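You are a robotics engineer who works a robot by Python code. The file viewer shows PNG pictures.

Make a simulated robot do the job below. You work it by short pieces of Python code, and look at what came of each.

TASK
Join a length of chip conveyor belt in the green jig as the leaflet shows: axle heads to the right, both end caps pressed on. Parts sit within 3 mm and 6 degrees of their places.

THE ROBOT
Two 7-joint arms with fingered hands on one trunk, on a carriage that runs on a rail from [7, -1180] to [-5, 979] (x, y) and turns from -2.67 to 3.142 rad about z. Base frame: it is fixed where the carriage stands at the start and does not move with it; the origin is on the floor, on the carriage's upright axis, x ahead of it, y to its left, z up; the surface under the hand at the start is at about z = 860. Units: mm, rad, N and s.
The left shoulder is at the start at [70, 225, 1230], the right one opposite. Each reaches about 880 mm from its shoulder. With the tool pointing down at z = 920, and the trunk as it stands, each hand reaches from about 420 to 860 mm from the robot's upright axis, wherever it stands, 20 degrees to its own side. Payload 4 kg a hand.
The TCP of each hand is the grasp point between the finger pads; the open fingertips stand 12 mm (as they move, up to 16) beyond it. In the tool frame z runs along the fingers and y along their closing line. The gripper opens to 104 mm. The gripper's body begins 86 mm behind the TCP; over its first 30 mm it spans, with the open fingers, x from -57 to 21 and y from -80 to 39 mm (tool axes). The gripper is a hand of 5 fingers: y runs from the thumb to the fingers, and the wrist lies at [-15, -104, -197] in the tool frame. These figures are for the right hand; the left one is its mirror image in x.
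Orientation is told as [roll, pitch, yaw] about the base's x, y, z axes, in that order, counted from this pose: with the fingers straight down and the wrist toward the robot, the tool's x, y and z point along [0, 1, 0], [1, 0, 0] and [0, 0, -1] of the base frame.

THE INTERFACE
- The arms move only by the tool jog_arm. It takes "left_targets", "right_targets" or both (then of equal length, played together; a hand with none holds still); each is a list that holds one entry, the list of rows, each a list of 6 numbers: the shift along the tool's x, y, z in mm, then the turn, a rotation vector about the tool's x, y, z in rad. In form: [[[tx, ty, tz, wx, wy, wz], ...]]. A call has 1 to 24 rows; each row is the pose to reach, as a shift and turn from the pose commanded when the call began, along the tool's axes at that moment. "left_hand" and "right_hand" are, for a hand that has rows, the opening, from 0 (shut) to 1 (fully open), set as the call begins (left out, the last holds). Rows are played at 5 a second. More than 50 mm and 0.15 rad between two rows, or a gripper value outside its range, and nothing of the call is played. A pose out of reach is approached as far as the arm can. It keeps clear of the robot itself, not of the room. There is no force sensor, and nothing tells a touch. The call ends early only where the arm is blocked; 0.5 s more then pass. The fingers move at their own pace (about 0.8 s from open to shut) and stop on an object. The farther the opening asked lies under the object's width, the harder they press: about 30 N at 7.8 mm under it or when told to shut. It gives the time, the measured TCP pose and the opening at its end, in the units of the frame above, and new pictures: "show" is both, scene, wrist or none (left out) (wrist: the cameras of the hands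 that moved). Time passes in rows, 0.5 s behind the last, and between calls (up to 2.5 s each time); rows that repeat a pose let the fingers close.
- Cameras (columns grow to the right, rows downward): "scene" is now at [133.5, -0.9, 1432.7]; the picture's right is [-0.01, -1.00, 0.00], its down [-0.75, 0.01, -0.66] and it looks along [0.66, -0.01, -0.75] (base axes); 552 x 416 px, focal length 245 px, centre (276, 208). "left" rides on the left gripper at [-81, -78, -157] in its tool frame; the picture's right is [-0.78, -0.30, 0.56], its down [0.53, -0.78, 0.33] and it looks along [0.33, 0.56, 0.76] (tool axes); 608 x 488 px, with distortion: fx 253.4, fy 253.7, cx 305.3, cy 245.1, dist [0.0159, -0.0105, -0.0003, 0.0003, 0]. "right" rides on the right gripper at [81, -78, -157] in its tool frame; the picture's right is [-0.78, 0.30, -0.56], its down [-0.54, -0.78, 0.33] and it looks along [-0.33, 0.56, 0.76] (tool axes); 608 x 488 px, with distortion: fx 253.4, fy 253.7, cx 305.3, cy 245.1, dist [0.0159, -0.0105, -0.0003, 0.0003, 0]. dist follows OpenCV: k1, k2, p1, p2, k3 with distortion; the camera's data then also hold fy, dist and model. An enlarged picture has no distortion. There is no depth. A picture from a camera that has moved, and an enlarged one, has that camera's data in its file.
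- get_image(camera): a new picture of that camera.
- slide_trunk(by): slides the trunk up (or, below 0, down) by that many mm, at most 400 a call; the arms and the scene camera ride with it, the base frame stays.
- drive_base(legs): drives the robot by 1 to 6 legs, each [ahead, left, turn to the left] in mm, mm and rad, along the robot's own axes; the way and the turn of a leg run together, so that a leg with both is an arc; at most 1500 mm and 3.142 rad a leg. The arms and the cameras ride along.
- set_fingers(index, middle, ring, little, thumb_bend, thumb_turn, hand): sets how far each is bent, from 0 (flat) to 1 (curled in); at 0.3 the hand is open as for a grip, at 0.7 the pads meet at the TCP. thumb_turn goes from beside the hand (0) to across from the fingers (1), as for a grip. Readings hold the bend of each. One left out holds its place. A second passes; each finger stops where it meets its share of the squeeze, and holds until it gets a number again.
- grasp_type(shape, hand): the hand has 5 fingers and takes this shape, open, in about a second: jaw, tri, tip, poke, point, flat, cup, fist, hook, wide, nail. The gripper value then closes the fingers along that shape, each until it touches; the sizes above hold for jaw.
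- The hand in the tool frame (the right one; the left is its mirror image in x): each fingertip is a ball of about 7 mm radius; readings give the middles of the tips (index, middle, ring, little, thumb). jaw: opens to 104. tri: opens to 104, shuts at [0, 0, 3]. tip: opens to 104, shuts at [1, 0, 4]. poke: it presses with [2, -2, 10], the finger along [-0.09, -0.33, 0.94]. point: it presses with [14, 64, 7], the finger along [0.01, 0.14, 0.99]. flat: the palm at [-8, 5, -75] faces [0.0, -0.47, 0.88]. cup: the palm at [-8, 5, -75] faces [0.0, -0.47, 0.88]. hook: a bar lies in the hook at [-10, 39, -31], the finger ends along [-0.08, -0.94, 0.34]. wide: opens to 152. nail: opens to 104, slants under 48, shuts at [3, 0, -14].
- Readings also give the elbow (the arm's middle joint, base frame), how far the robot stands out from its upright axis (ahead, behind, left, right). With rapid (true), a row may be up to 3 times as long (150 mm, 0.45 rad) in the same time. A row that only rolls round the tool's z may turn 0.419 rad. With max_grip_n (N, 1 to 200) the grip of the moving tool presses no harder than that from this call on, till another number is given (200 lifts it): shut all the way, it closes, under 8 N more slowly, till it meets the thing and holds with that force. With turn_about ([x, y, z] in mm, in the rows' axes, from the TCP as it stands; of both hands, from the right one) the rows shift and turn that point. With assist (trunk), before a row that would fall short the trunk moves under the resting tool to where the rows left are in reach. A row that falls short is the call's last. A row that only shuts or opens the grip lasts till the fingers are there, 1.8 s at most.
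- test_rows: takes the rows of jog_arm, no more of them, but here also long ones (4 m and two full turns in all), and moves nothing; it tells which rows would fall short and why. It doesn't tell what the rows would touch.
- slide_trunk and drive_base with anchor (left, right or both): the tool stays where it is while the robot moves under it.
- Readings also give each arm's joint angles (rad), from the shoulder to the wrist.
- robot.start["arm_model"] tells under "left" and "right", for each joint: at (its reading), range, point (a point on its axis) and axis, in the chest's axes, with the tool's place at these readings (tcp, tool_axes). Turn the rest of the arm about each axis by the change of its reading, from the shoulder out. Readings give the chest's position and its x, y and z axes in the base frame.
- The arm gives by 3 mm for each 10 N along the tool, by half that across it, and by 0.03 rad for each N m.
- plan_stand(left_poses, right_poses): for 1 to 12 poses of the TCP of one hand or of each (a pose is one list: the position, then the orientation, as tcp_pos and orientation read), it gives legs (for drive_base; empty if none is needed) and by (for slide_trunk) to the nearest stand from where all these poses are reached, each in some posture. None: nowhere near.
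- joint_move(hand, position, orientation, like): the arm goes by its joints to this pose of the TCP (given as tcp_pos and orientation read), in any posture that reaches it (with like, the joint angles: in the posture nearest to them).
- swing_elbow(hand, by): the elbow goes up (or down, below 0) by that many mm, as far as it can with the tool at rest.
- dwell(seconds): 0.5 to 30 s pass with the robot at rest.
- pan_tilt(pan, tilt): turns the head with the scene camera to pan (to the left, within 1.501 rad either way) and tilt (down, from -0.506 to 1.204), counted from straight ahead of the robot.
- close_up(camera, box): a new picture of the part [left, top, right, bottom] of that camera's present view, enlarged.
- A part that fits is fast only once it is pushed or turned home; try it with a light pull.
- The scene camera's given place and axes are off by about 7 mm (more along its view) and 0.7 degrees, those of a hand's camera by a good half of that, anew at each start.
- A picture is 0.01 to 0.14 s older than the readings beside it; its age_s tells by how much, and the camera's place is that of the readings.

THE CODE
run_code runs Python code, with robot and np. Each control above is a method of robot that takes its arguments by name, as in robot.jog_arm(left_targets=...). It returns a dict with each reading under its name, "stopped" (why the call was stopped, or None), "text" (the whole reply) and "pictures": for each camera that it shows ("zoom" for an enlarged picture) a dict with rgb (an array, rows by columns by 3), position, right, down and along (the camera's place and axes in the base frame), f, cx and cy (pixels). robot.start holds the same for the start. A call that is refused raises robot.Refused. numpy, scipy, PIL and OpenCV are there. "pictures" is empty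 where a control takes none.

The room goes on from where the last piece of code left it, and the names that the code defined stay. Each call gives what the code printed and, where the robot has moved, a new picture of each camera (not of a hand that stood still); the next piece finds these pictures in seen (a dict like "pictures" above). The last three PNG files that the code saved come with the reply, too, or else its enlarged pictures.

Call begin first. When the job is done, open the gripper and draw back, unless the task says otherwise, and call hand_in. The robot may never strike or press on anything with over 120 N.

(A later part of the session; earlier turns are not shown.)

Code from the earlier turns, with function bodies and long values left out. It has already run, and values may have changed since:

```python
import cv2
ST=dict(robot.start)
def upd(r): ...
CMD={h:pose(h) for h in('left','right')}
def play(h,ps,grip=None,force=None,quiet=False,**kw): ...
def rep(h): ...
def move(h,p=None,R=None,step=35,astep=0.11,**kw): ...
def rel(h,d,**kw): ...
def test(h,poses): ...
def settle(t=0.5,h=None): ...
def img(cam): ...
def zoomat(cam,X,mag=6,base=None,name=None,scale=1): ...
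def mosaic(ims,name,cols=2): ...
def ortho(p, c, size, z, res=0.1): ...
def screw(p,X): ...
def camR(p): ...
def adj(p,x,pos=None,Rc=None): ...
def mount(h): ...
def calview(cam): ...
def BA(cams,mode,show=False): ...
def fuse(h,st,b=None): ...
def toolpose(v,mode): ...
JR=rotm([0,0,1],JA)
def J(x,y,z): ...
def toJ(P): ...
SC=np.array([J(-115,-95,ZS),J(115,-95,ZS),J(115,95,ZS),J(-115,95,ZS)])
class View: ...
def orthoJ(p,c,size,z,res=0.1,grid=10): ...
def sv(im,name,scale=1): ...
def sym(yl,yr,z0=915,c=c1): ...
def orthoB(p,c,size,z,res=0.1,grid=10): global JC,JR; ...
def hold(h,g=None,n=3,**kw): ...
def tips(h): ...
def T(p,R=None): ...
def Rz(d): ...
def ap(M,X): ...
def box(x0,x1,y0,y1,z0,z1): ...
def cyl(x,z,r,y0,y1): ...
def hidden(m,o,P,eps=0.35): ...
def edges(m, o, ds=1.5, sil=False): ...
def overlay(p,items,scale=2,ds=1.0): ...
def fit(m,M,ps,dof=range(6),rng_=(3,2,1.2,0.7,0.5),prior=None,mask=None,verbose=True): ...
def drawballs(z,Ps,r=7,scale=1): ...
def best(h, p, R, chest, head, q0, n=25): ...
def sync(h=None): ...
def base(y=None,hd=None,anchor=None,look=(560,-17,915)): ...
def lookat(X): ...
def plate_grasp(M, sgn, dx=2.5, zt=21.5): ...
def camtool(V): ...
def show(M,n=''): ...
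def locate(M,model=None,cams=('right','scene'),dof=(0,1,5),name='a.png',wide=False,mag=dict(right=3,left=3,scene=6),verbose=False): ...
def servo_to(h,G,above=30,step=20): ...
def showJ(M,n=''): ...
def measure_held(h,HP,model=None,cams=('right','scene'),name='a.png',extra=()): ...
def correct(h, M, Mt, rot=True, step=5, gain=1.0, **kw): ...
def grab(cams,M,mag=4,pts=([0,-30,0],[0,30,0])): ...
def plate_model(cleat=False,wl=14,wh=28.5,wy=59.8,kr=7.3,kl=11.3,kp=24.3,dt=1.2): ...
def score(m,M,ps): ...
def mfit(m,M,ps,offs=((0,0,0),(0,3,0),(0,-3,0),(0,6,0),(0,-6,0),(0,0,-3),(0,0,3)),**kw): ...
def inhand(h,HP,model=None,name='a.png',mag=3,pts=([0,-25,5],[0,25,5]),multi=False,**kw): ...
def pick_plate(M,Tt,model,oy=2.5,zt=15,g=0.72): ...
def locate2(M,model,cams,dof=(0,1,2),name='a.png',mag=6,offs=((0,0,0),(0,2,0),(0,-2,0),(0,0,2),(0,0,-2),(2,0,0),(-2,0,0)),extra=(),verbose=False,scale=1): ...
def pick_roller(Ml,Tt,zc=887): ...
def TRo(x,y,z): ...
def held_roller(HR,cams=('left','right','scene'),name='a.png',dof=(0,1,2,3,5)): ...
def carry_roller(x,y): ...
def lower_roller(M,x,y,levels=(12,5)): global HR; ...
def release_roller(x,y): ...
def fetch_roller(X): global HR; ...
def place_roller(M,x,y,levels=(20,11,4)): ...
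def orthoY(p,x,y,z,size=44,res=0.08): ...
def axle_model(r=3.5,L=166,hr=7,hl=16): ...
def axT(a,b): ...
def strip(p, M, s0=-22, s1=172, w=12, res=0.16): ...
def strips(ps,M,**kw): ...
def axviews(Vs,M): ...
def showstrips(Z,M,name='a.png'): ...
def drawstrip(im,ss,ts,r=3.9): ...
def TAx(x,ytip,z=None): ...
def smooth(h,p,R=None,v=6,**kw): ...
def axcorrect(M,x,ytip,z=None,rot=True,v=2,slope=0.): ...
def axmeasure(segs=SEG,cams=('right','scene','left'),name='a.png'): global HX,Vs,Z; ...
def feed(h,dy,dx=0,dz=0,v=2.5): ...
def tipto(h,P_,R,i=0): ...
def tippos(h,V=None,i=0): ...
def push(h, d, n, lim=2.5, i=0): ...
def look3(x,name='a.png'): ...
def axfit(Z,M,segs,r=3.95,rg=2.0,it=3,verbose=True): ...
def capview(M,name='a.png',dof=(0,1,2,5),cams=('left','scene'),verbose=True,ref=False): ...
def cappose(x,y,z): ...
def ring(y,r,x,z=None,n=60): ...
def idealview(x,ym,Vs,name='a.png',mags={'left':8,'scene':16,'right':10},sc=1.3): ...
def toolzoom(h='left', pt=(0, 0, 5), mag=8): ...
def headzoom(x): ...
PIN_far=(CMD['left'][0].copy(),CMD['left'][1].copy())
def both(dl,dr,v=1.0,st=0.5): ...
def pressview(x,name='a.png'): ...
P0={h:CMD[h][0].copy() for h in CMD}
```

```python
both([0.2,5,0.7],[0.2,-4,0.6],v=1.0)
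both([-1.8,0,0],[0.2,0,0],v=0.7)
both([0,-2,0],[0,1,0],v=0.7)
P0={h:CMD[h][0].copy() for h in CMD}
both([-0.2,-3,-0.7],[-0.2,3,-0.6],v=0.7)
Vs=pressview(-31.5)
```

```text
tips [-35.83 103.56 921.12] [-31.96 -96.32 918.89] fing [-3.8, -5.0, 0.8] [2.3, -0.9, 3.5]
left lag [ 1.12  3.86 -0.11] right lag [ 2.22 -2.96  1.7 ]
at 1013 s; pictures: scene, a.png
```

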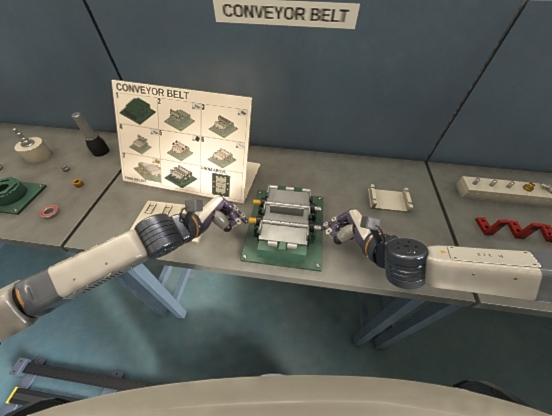

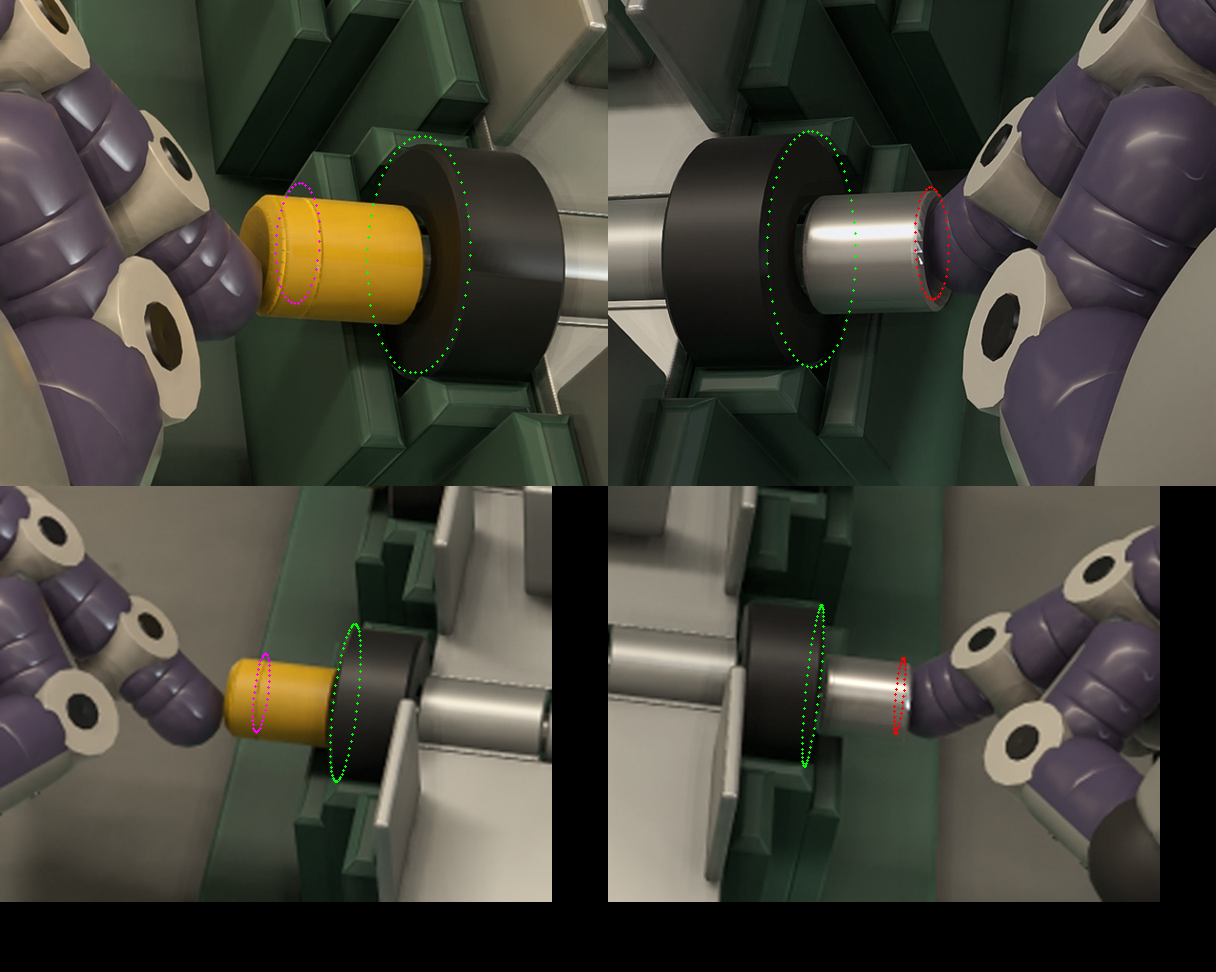

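```python
both([0.2,5,0.7],[0.2,-4,0.6],v=1.0)
both([0,15,0],[0,-8,0],v=4)
print(ST['left_fingertips'][0],ST['right_fingertips'][0])
PRESS_near={h:(CMD[h][0].copy(),CMD[h][1].copy()) for h in CMD}
smooth('left',np.array([510,140,955.]),v=10,quiet=True)
move('left',np.array([520,135,960.]),PIN_far[1],step=15,astep=0.08)
upd(robot.grasp_type(shape='tip',hand='left'));hold('left',25/104,n=8);settle();print(ST['left_fingertips'],ST['left_finger_gap'])
pF=PIN_far[0]+JR@np.array([0,1.5,0.])
smooth('left',pF+JR@np.array([0,25,0.]),v=8,quiet=True);settle()
Vs={c:View(c,verbose=False) for c in('left','scene')}
tp=ap(camtool(Vs['left']),np.array(ST['left_fingertips'])[[0,4]]);print([toJ(t) for t in tp]);rep('left')
idealview(31.5,78,Vs,mags={'left':5,'scene':10})
```

```text
[-2.5, 1.9, 3.2] [3.5, -1.9, 2.1]
left t 1022.3 p [519.1 134.6 958.1] ori [0.46 0.86 1.26] err [-0.9 -0.4 -1.9] [0.25 0.27 0.21] gap 0.0 elb [246.3, 418.9, 1134.5]
[[0.3, 18.5, 4.0], [8.9, -3.7, -47.5], [25.5, -6.6, -55.8], [36.4, -8.0, -62.3], [0.2, -20.4, 2.5]] 21.5
[array([ 48.46, 115.41, 921.63]), array([  9.59, 114.78, 923.64])]
left t 1030.0 p [556.2  98.  925.5] ori [0.34 0.8  1.2 ] err [-1.94  0.1  -0.1 ] [0.13 0.21 0.16] gap 21.5 elb [276.8, 378.5, 1116.9]
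at 1030 s; pictures: scene, right, left, a.png
```

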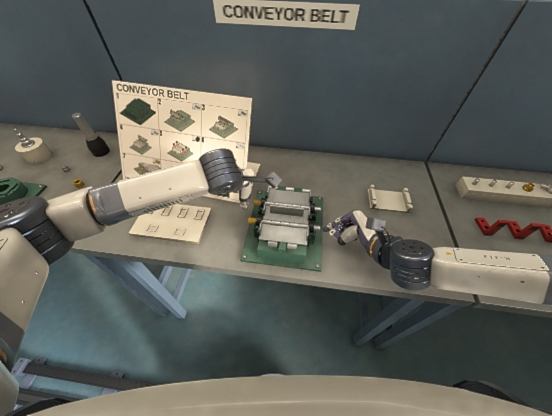

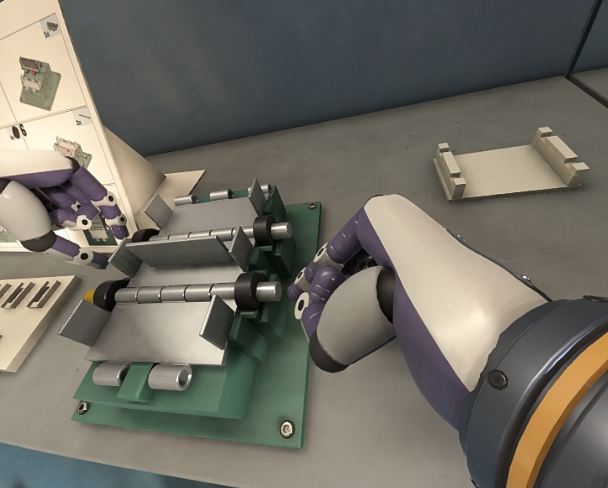

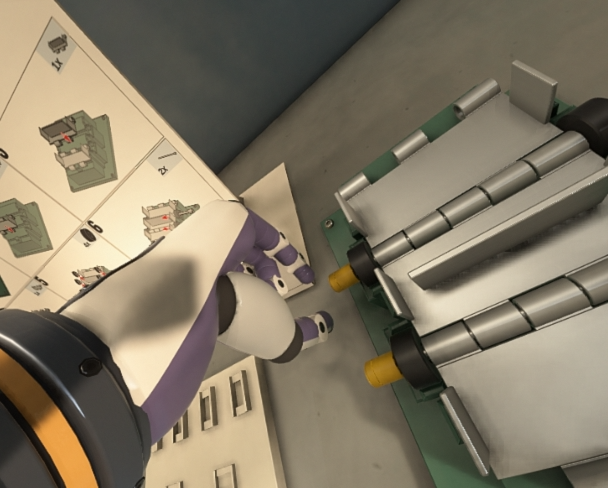

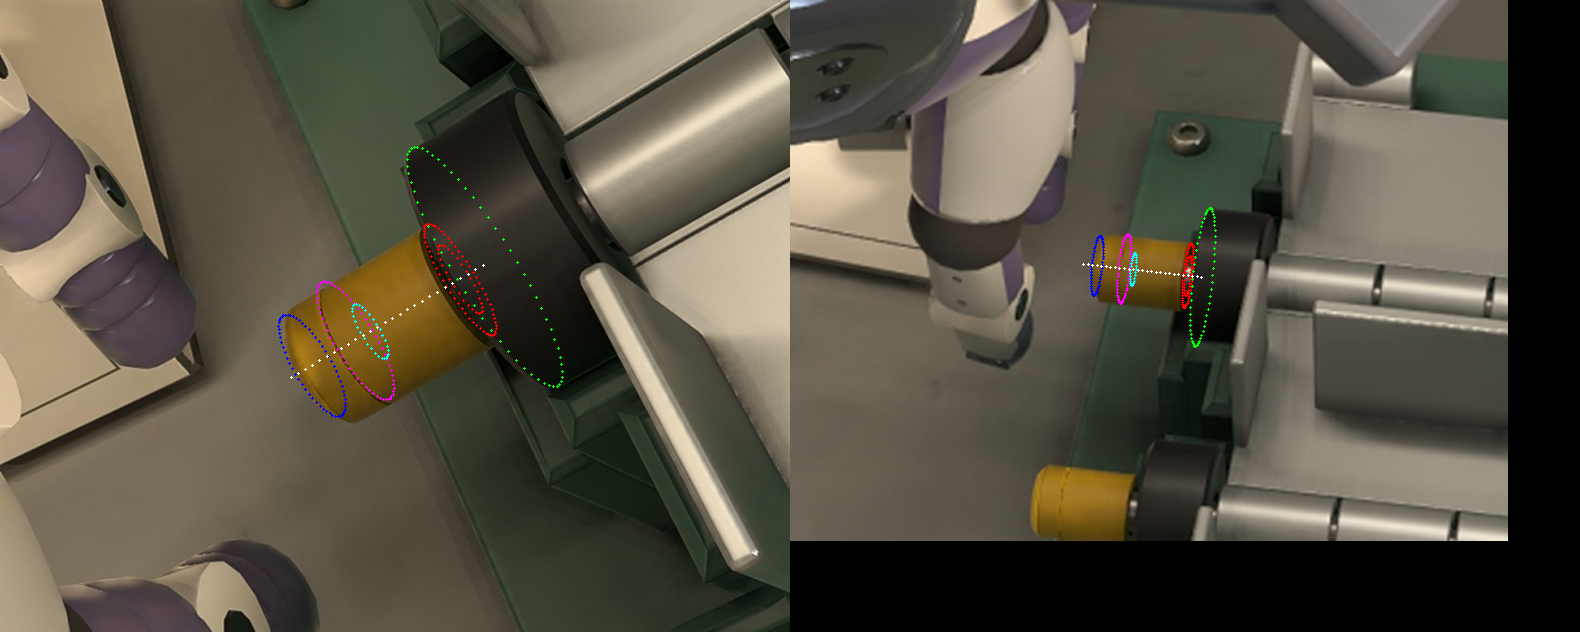

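```python
feed('left',-26,dx=1.6,dz=-1.2,v=4)
hold('left',10/104,n=8,force=4);settle(0.5)
t0=toolzoom();rep('left')
Vs={c:View(c,verbose=False) for c in('left','scene')}
idealview(31.5,78,Vs,name='b.png')
feed('left',4,v=0.8);t1=toolzoom();rep('left')
Vs={c:View(c,verbose=False) for c in('left','scene')}
idealview(31.5,78,Vs)
```

```text
left t 1035.8 p [559.7  72.5 922.4] ori [0.34 0.8  1.2 ] err [-0.24  0.59 -2.  ] [0.13 0.21 0.16] gap 10.4 elb [287.8, 358.2, 1108.3]
left t 1038.3 p [558.5  73.6 923.8] ori [0.23 0.8  1.09] err [-1.41 -2.31 -0.6 ] [0.02 0.2  0.05] gap 8.9 elb [288.1, 359.9, 1111.2]
at 1038 s; pictures: scene, left, b.png, a.png
```

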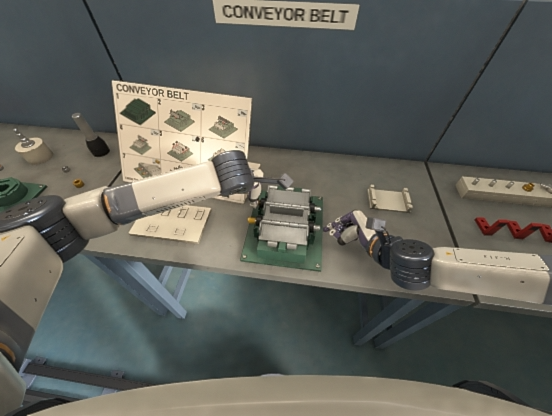

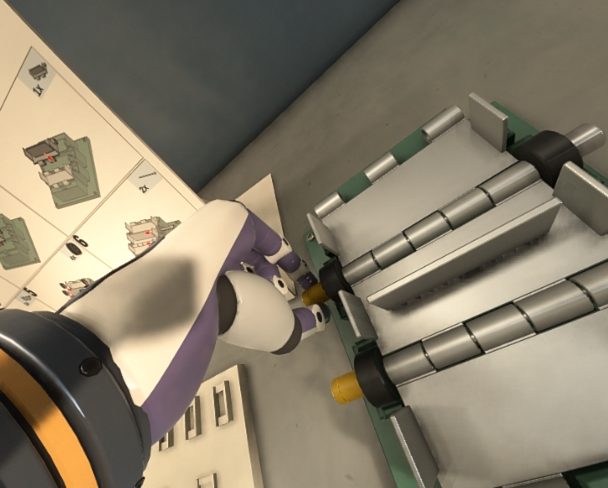

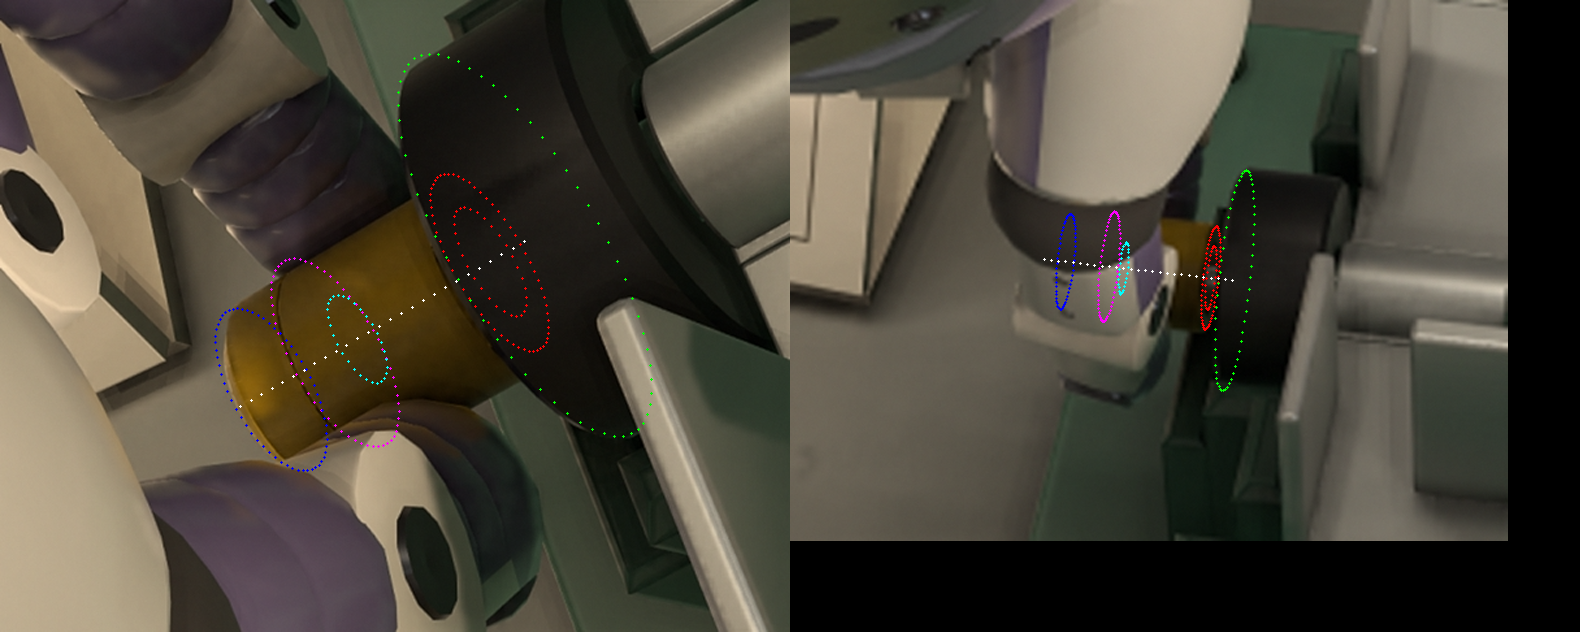

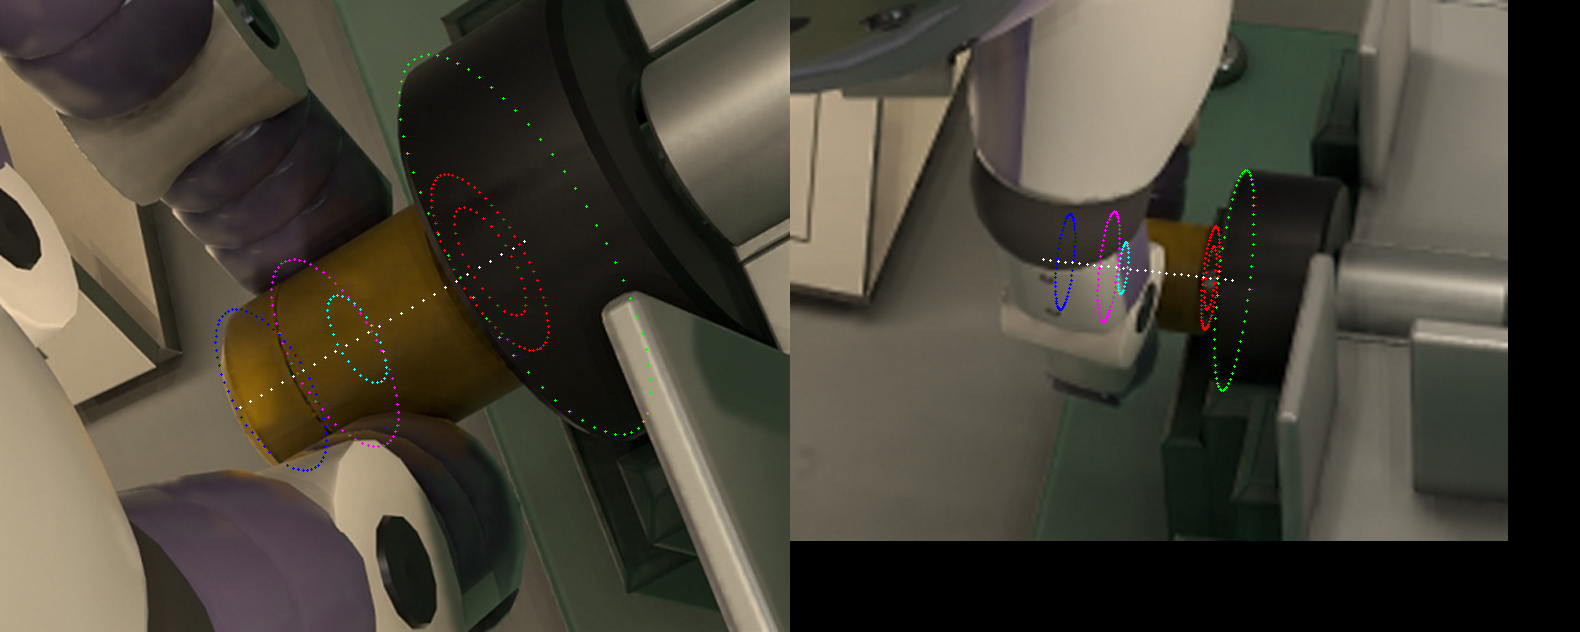

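```python
feed('left',-2,v=1)
hold('left',25/104,n=7,force=5)
feed('left',26,v=4)
feed('left',0,dx=-63.3,v=8)
feed('left',-28,v=4)
Vs={c:View(c,verbose=False) for c in('left','scene')}
tp=ap(camtool(Vs['left']),np.array(ST['left_fingertips'])[[0,4]]);print([toJ(t) for t in tp]);rep('left')
idealview(-31.5,78,Vs,mags={'left':6,'scene':12})
```

```text
[array([-10.82,  88.78, 917.67]), array([-51.21,  88.98, 919.5 ])]
left t 1050.4 p [496.   71.5 922.5] ori [0.34 0.8  1.26] err [-0.65  0.08 -1.9 ] [0.13 0.21 0.22] gap 23.8 elb [268.3, 377.7, 1104.4]
at 1050 s; pictures: scene, left, a.png
```

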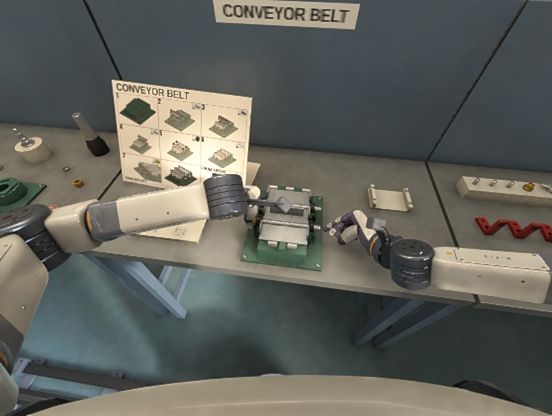

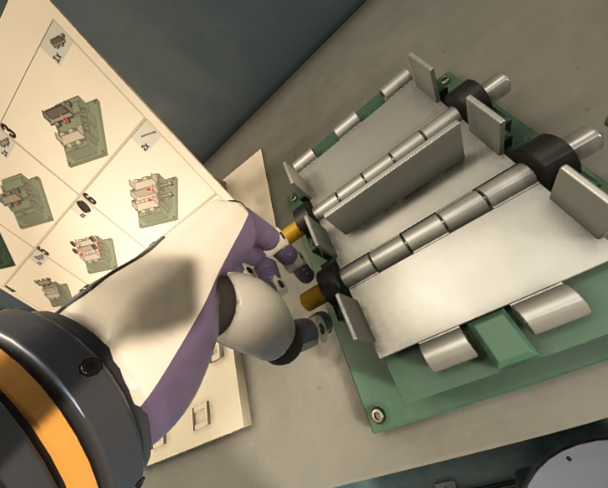

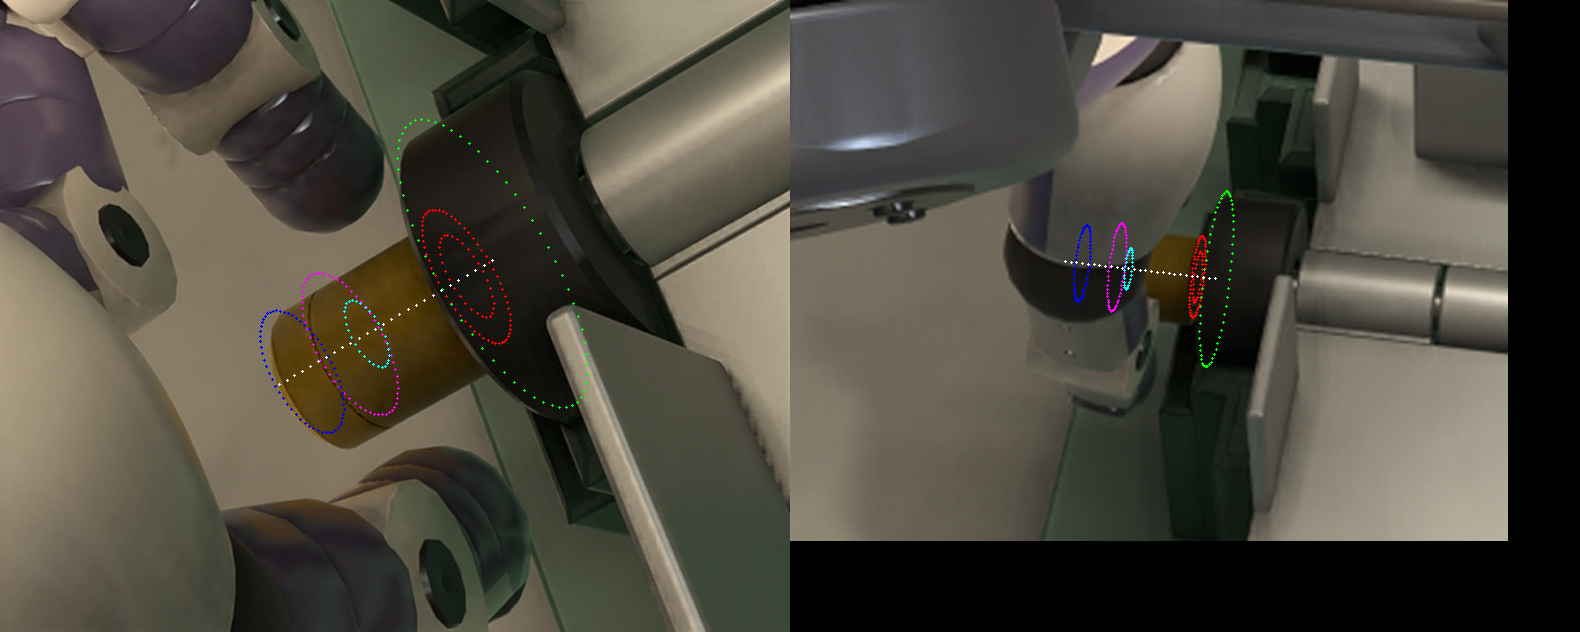

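```python
feed('left',0,dx=-0.7,dz=1.8,v=0.8)
hold('left',10/104,n=8,force=4);settle(0.5)
rep('left');h0=headzoom(-31.5)
Vs={c:View(c,verbose=False) for c in('left','scene')}
idealview(-31.5,78,Vs,name='b.png')
feed('left',4.5,v=0.8);rep('left')
Vs={c:View(c,verbose=False) for c in('left','scene')}
idealview(-31.5,78,Vs);mosaic([h0,headzoom(-31.5)],'c.png')
```

```text
left t 1054.8 p [494.8  70.2 926. ] ori [0.34 0.8  1.26] err [-1.15 -1.22 -0.2 ] [0.13 0.21 0.22] gap 8.4 elb [270.1, 376.5, 1104.9]
left t 1057.8 p [495.6  75.2 926.9] ori [0.34 0.8  1.15] err [-0.31 -0.72  0.7 ] [0.13 0.21 0.1 ] gap 11.6 elb [271.5, 380.9, 1107.6]
at 1058 s; pictures: scene, left, b.png, a.png, c.png
```

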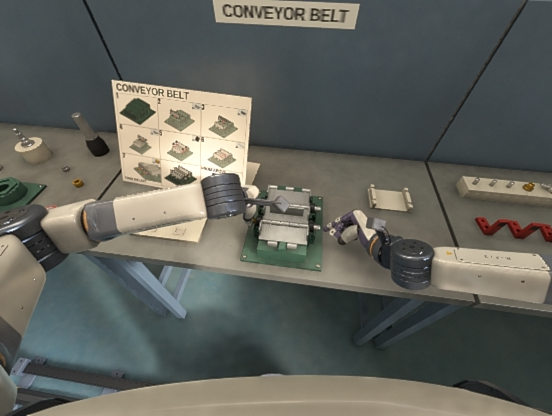

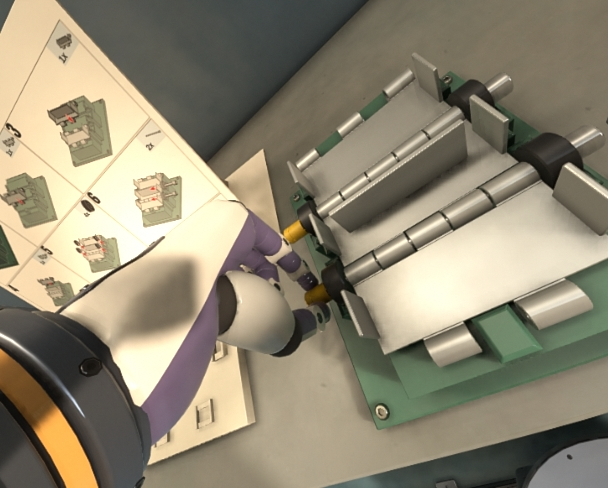

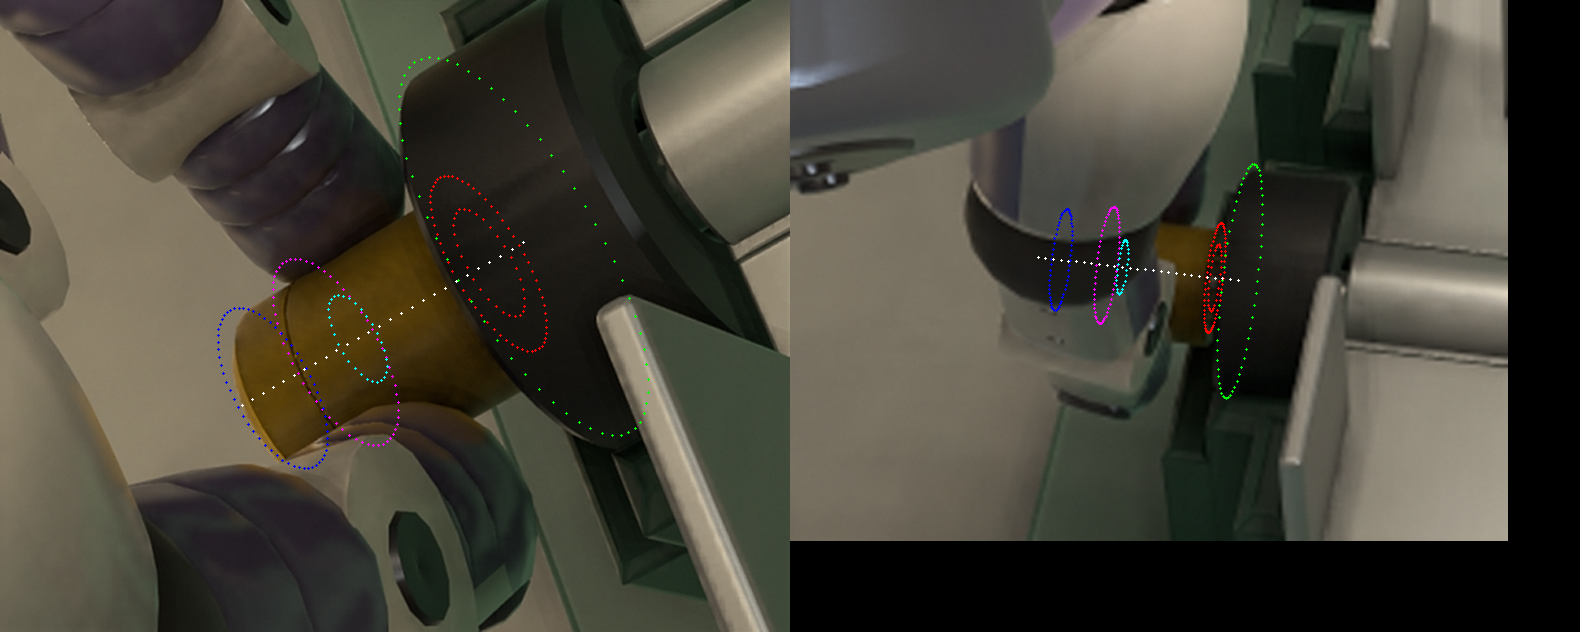

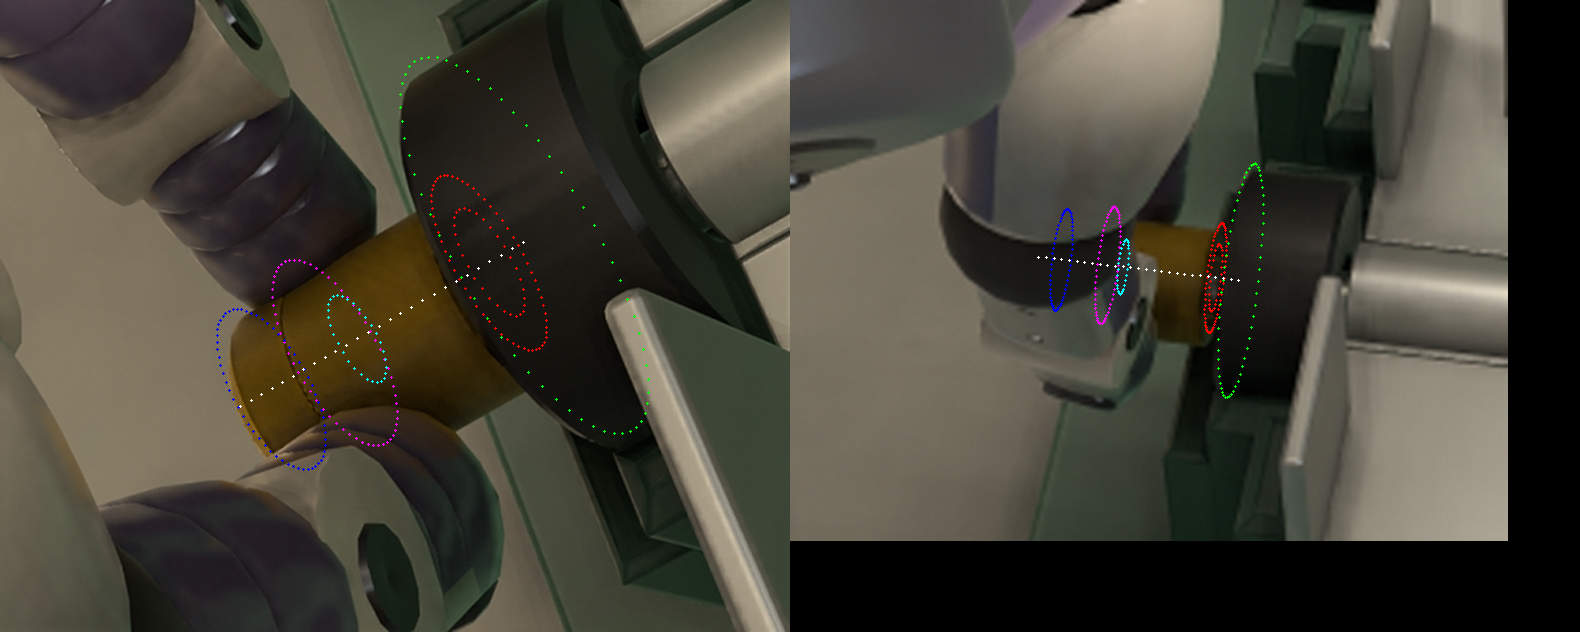

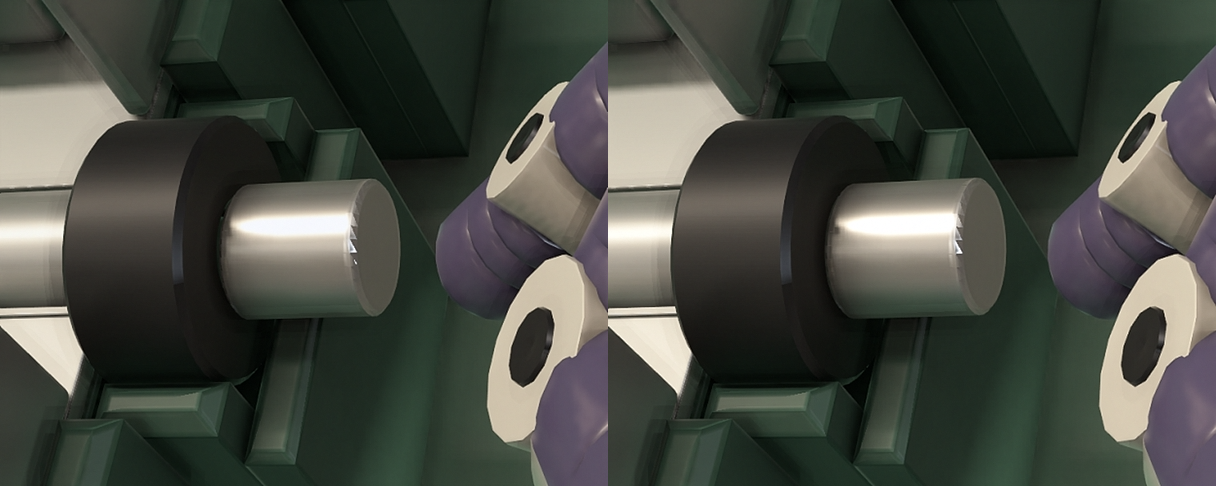

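```python
hold('left',22/104,n=7,force=5)
feed('left',-5.5,dx=0.3,v=1.5)
hold('left',9/104,n=8,force=6);settle(0.5)
def lagL():
    V=View('left',verbose=False);return JR.T@(camtool(V)[:3,3]-CMD['left'][0])
print(lagL(),ST['left_finger_gap']);ims=[toolzoom()]
for k in range(3):
    feed('left',1.5,v=0.6);print(lagL(),ST['left_finger_gap']);ims.append(toolzoom())
Vs={c:View(c,verbose=False) for c in('left','scene')}
idealview(-31.5,78,Vs);mosaic(ims,'b.png',2)
```

```text
[-0.21  0.38  0.18] 8.2
[ 0.07 -0.48 -0.06] 10.7
[-0.42 -1.68  0.37] 10.6
[-0.45 -2.01 -1.09] 10.6
at 1070 s; pictures: scene, a.png, b.png
```

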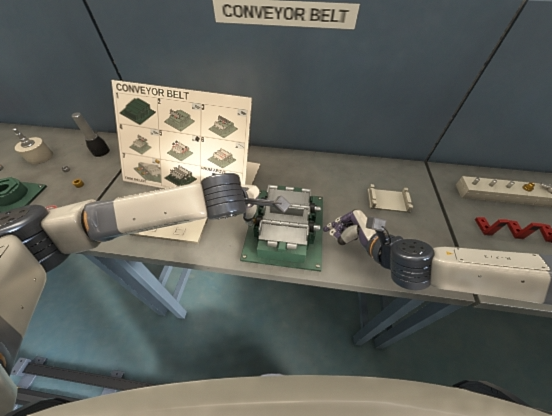

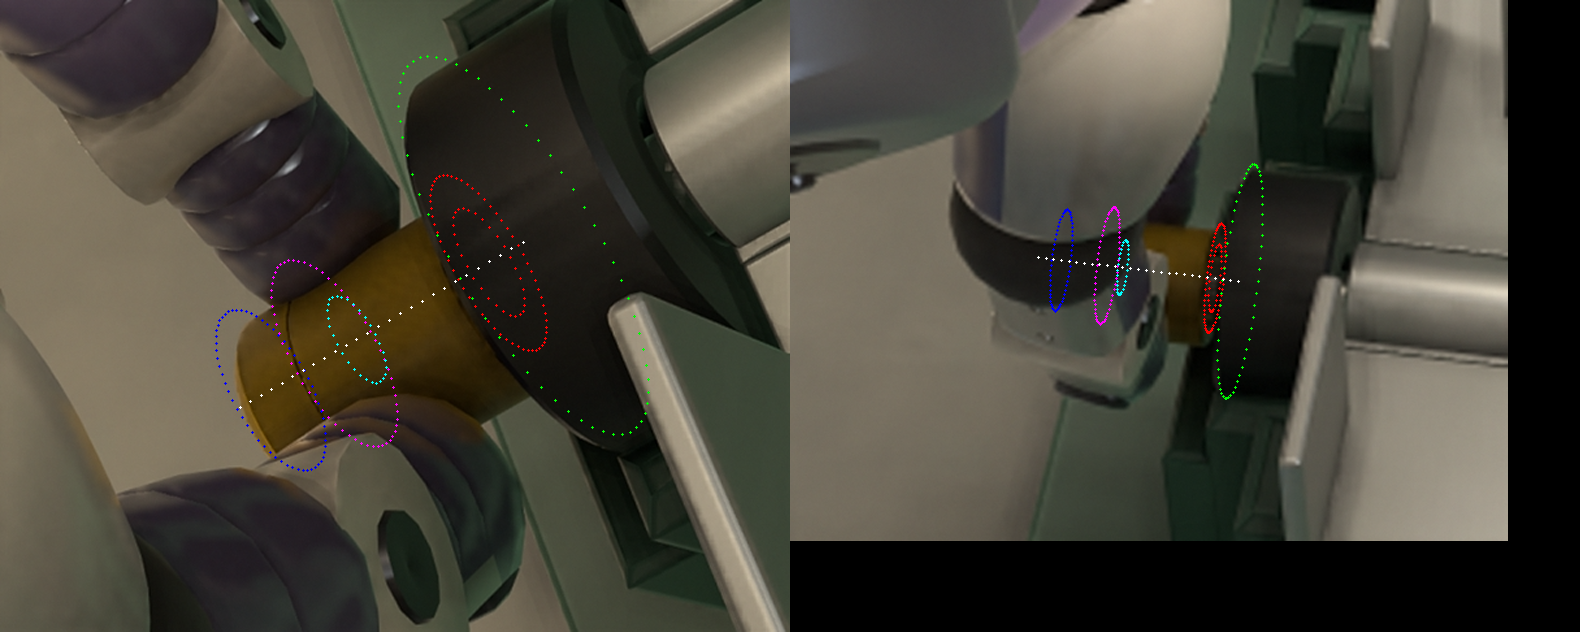

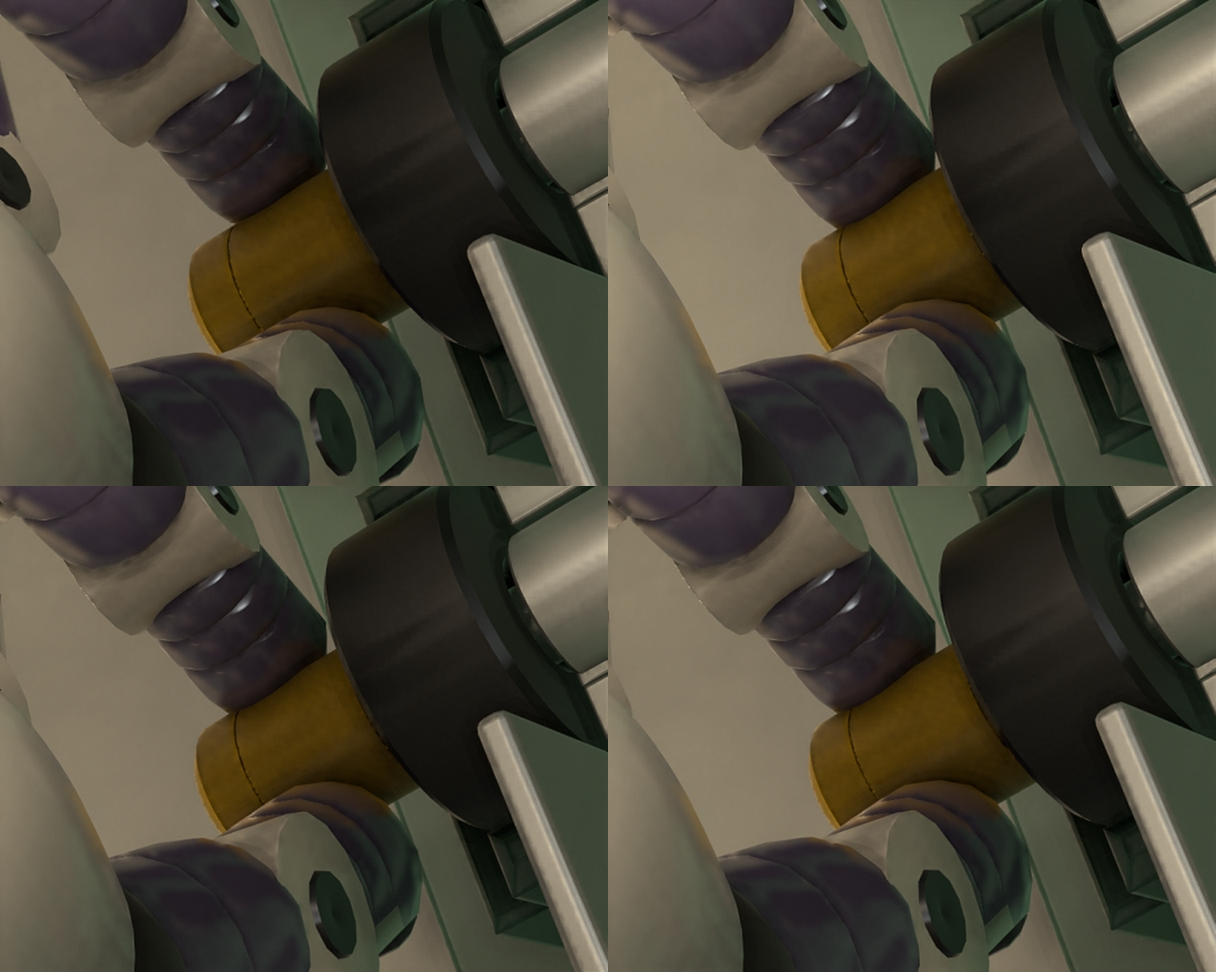

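```python
feed('left',-2.5,v=1)
PIN_near=(CMD['left'][0].copy(),CMD['left'][1].copy())
hold('left',25/104,n=7,force=5)
feed('left',28,v=4)
smooth('left',np.array([495,200,935.]),v=14,quiet=True);settle()
p=img('left');sv(np.asarray(p['rgb']),'b.png',1)
```

```text
at 1080 s; pictures: scene, left, b.png
```

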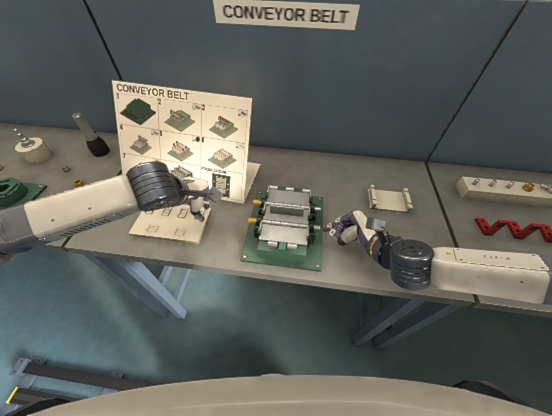

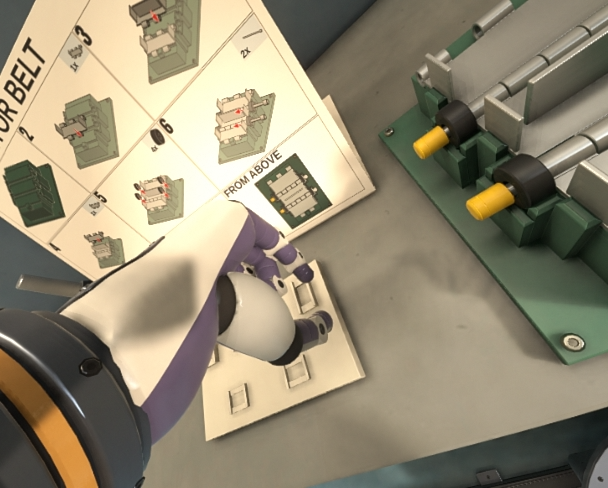

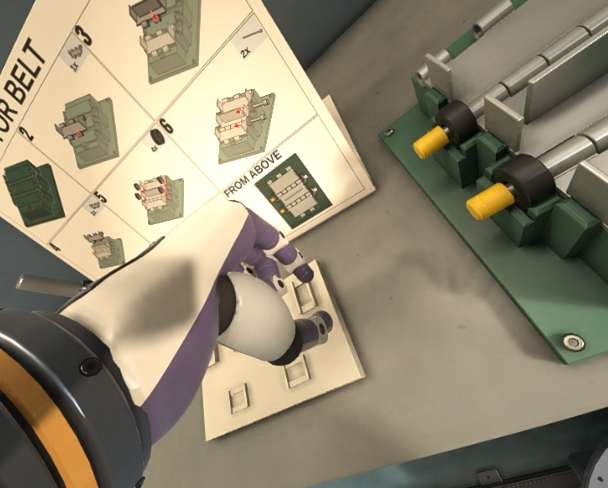

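```python
zl=robot.close_up(camera='left',box=[240,148,344,232])['pictures']['zoom']
sv(np.asarray(zl['rgb']),'a.png',2)
print([toJ(s) for s in SC])
```

```text
[array([-115.  ,  -95.  ,  873.18]), array([115.  , -95.  , 873.18]), array([115.  ,  95.  , 873.18]), array([-115.  ,   95.  ,  873.18])]
at 1080 s; pictures: a.png
```

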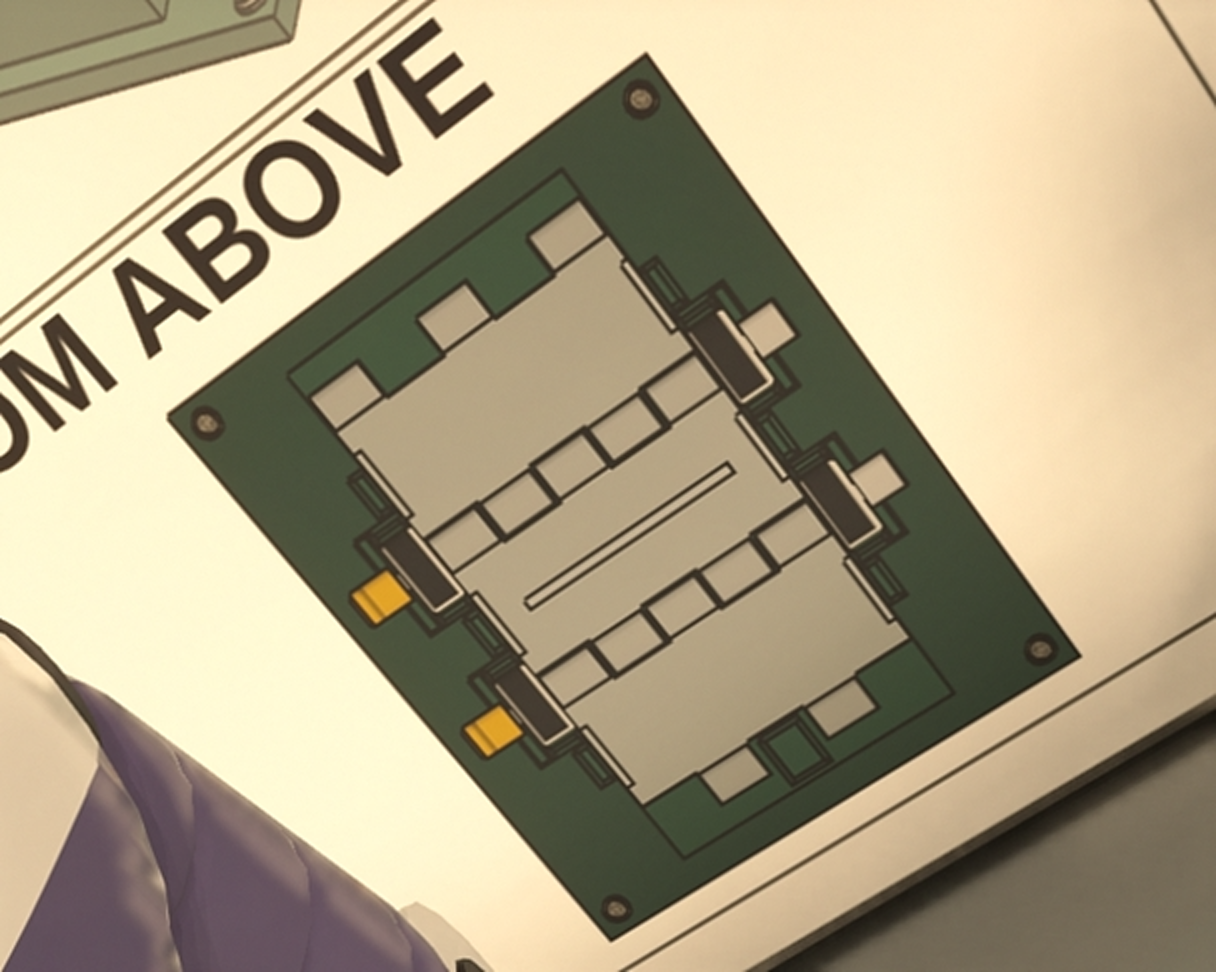

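```python
src=np.float32([[1040,650],[641,99],[206,424],[617,909]])/2-0.25
s_=6
dst=np.float32([[ (110-y)*s_,(125-x)*s_] for x,y in((-115,-95),(115,-95),(115,95),(-115,95))])
Hm=cv2.getPerspectiveTransform(src,dst);im=cv2.warpPerspective(np.asarray(zl['rgb']).astype('uint8'),Hm,(220*s_,250*s_),flags=cv2.INTER_CUBIC)
im=im[(125-60)*s_:(125+60)*s_].copy()
for y in range(-105,106,5):
    u=int((110-y)*s_);cv2.line(im,(u,int(50*s_)),(u,int((53 if y%10==0 else 52)*s_)),(255,0,0),1)
    if y%10==0: cv2.putText(im,str(y),(u-14,int(57*s_)),0,0.5,(255,0,0),1)
sv(im,'a.png',1)
for x in(31.5,-31.5):
    row=im[int((60-x)*s_)-12:int((60-x)*s_)+12].astype(float).mean(0).mean(1)
    from scipy.signal import find_peaks
    pk,_=find_peaks(-row,prominence=6);print([round(110-k/s_,1) for k in pk])
```

```text
[np.float64(104.7), np.float64(95.8), np.float64(90.8), np.float64(87.7), np.float64(77.3), np.float64(75.2), np.float64(63.5), np.float64(59.7), np.float64(40.0), np.float64(37.0), np.float64(11.3), np.float64(-8.2), np.float64(-11.2), np.float64(-36.7), np.float64(-56.7), np.float64(-59.8), np.float64(-72.3), np.float64(-76.7), np.float64(-88.2), np.float64(-91.3), np.float64(-104.7)]
[np.float64(104.8), np.float64(96.0), np.float64(91.0), np.float64(84.0), np.float64(77.5), np.float64(75.3), np.float64(72.3), np.float64(63.7), np.float64(59.8), np.float64(40.2), np.float64(37.0), np.float64(11.3), np.float64(-8.2), np.float64(-11.3), np.float64(-36.8), np.float64(-56.8), np.float64(-60.3), np.float64(-63.3), np.float64(-76.8), np.float64(-91.5), np.float64(-104.8)]
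at 1080 s; pictures: a.png
```

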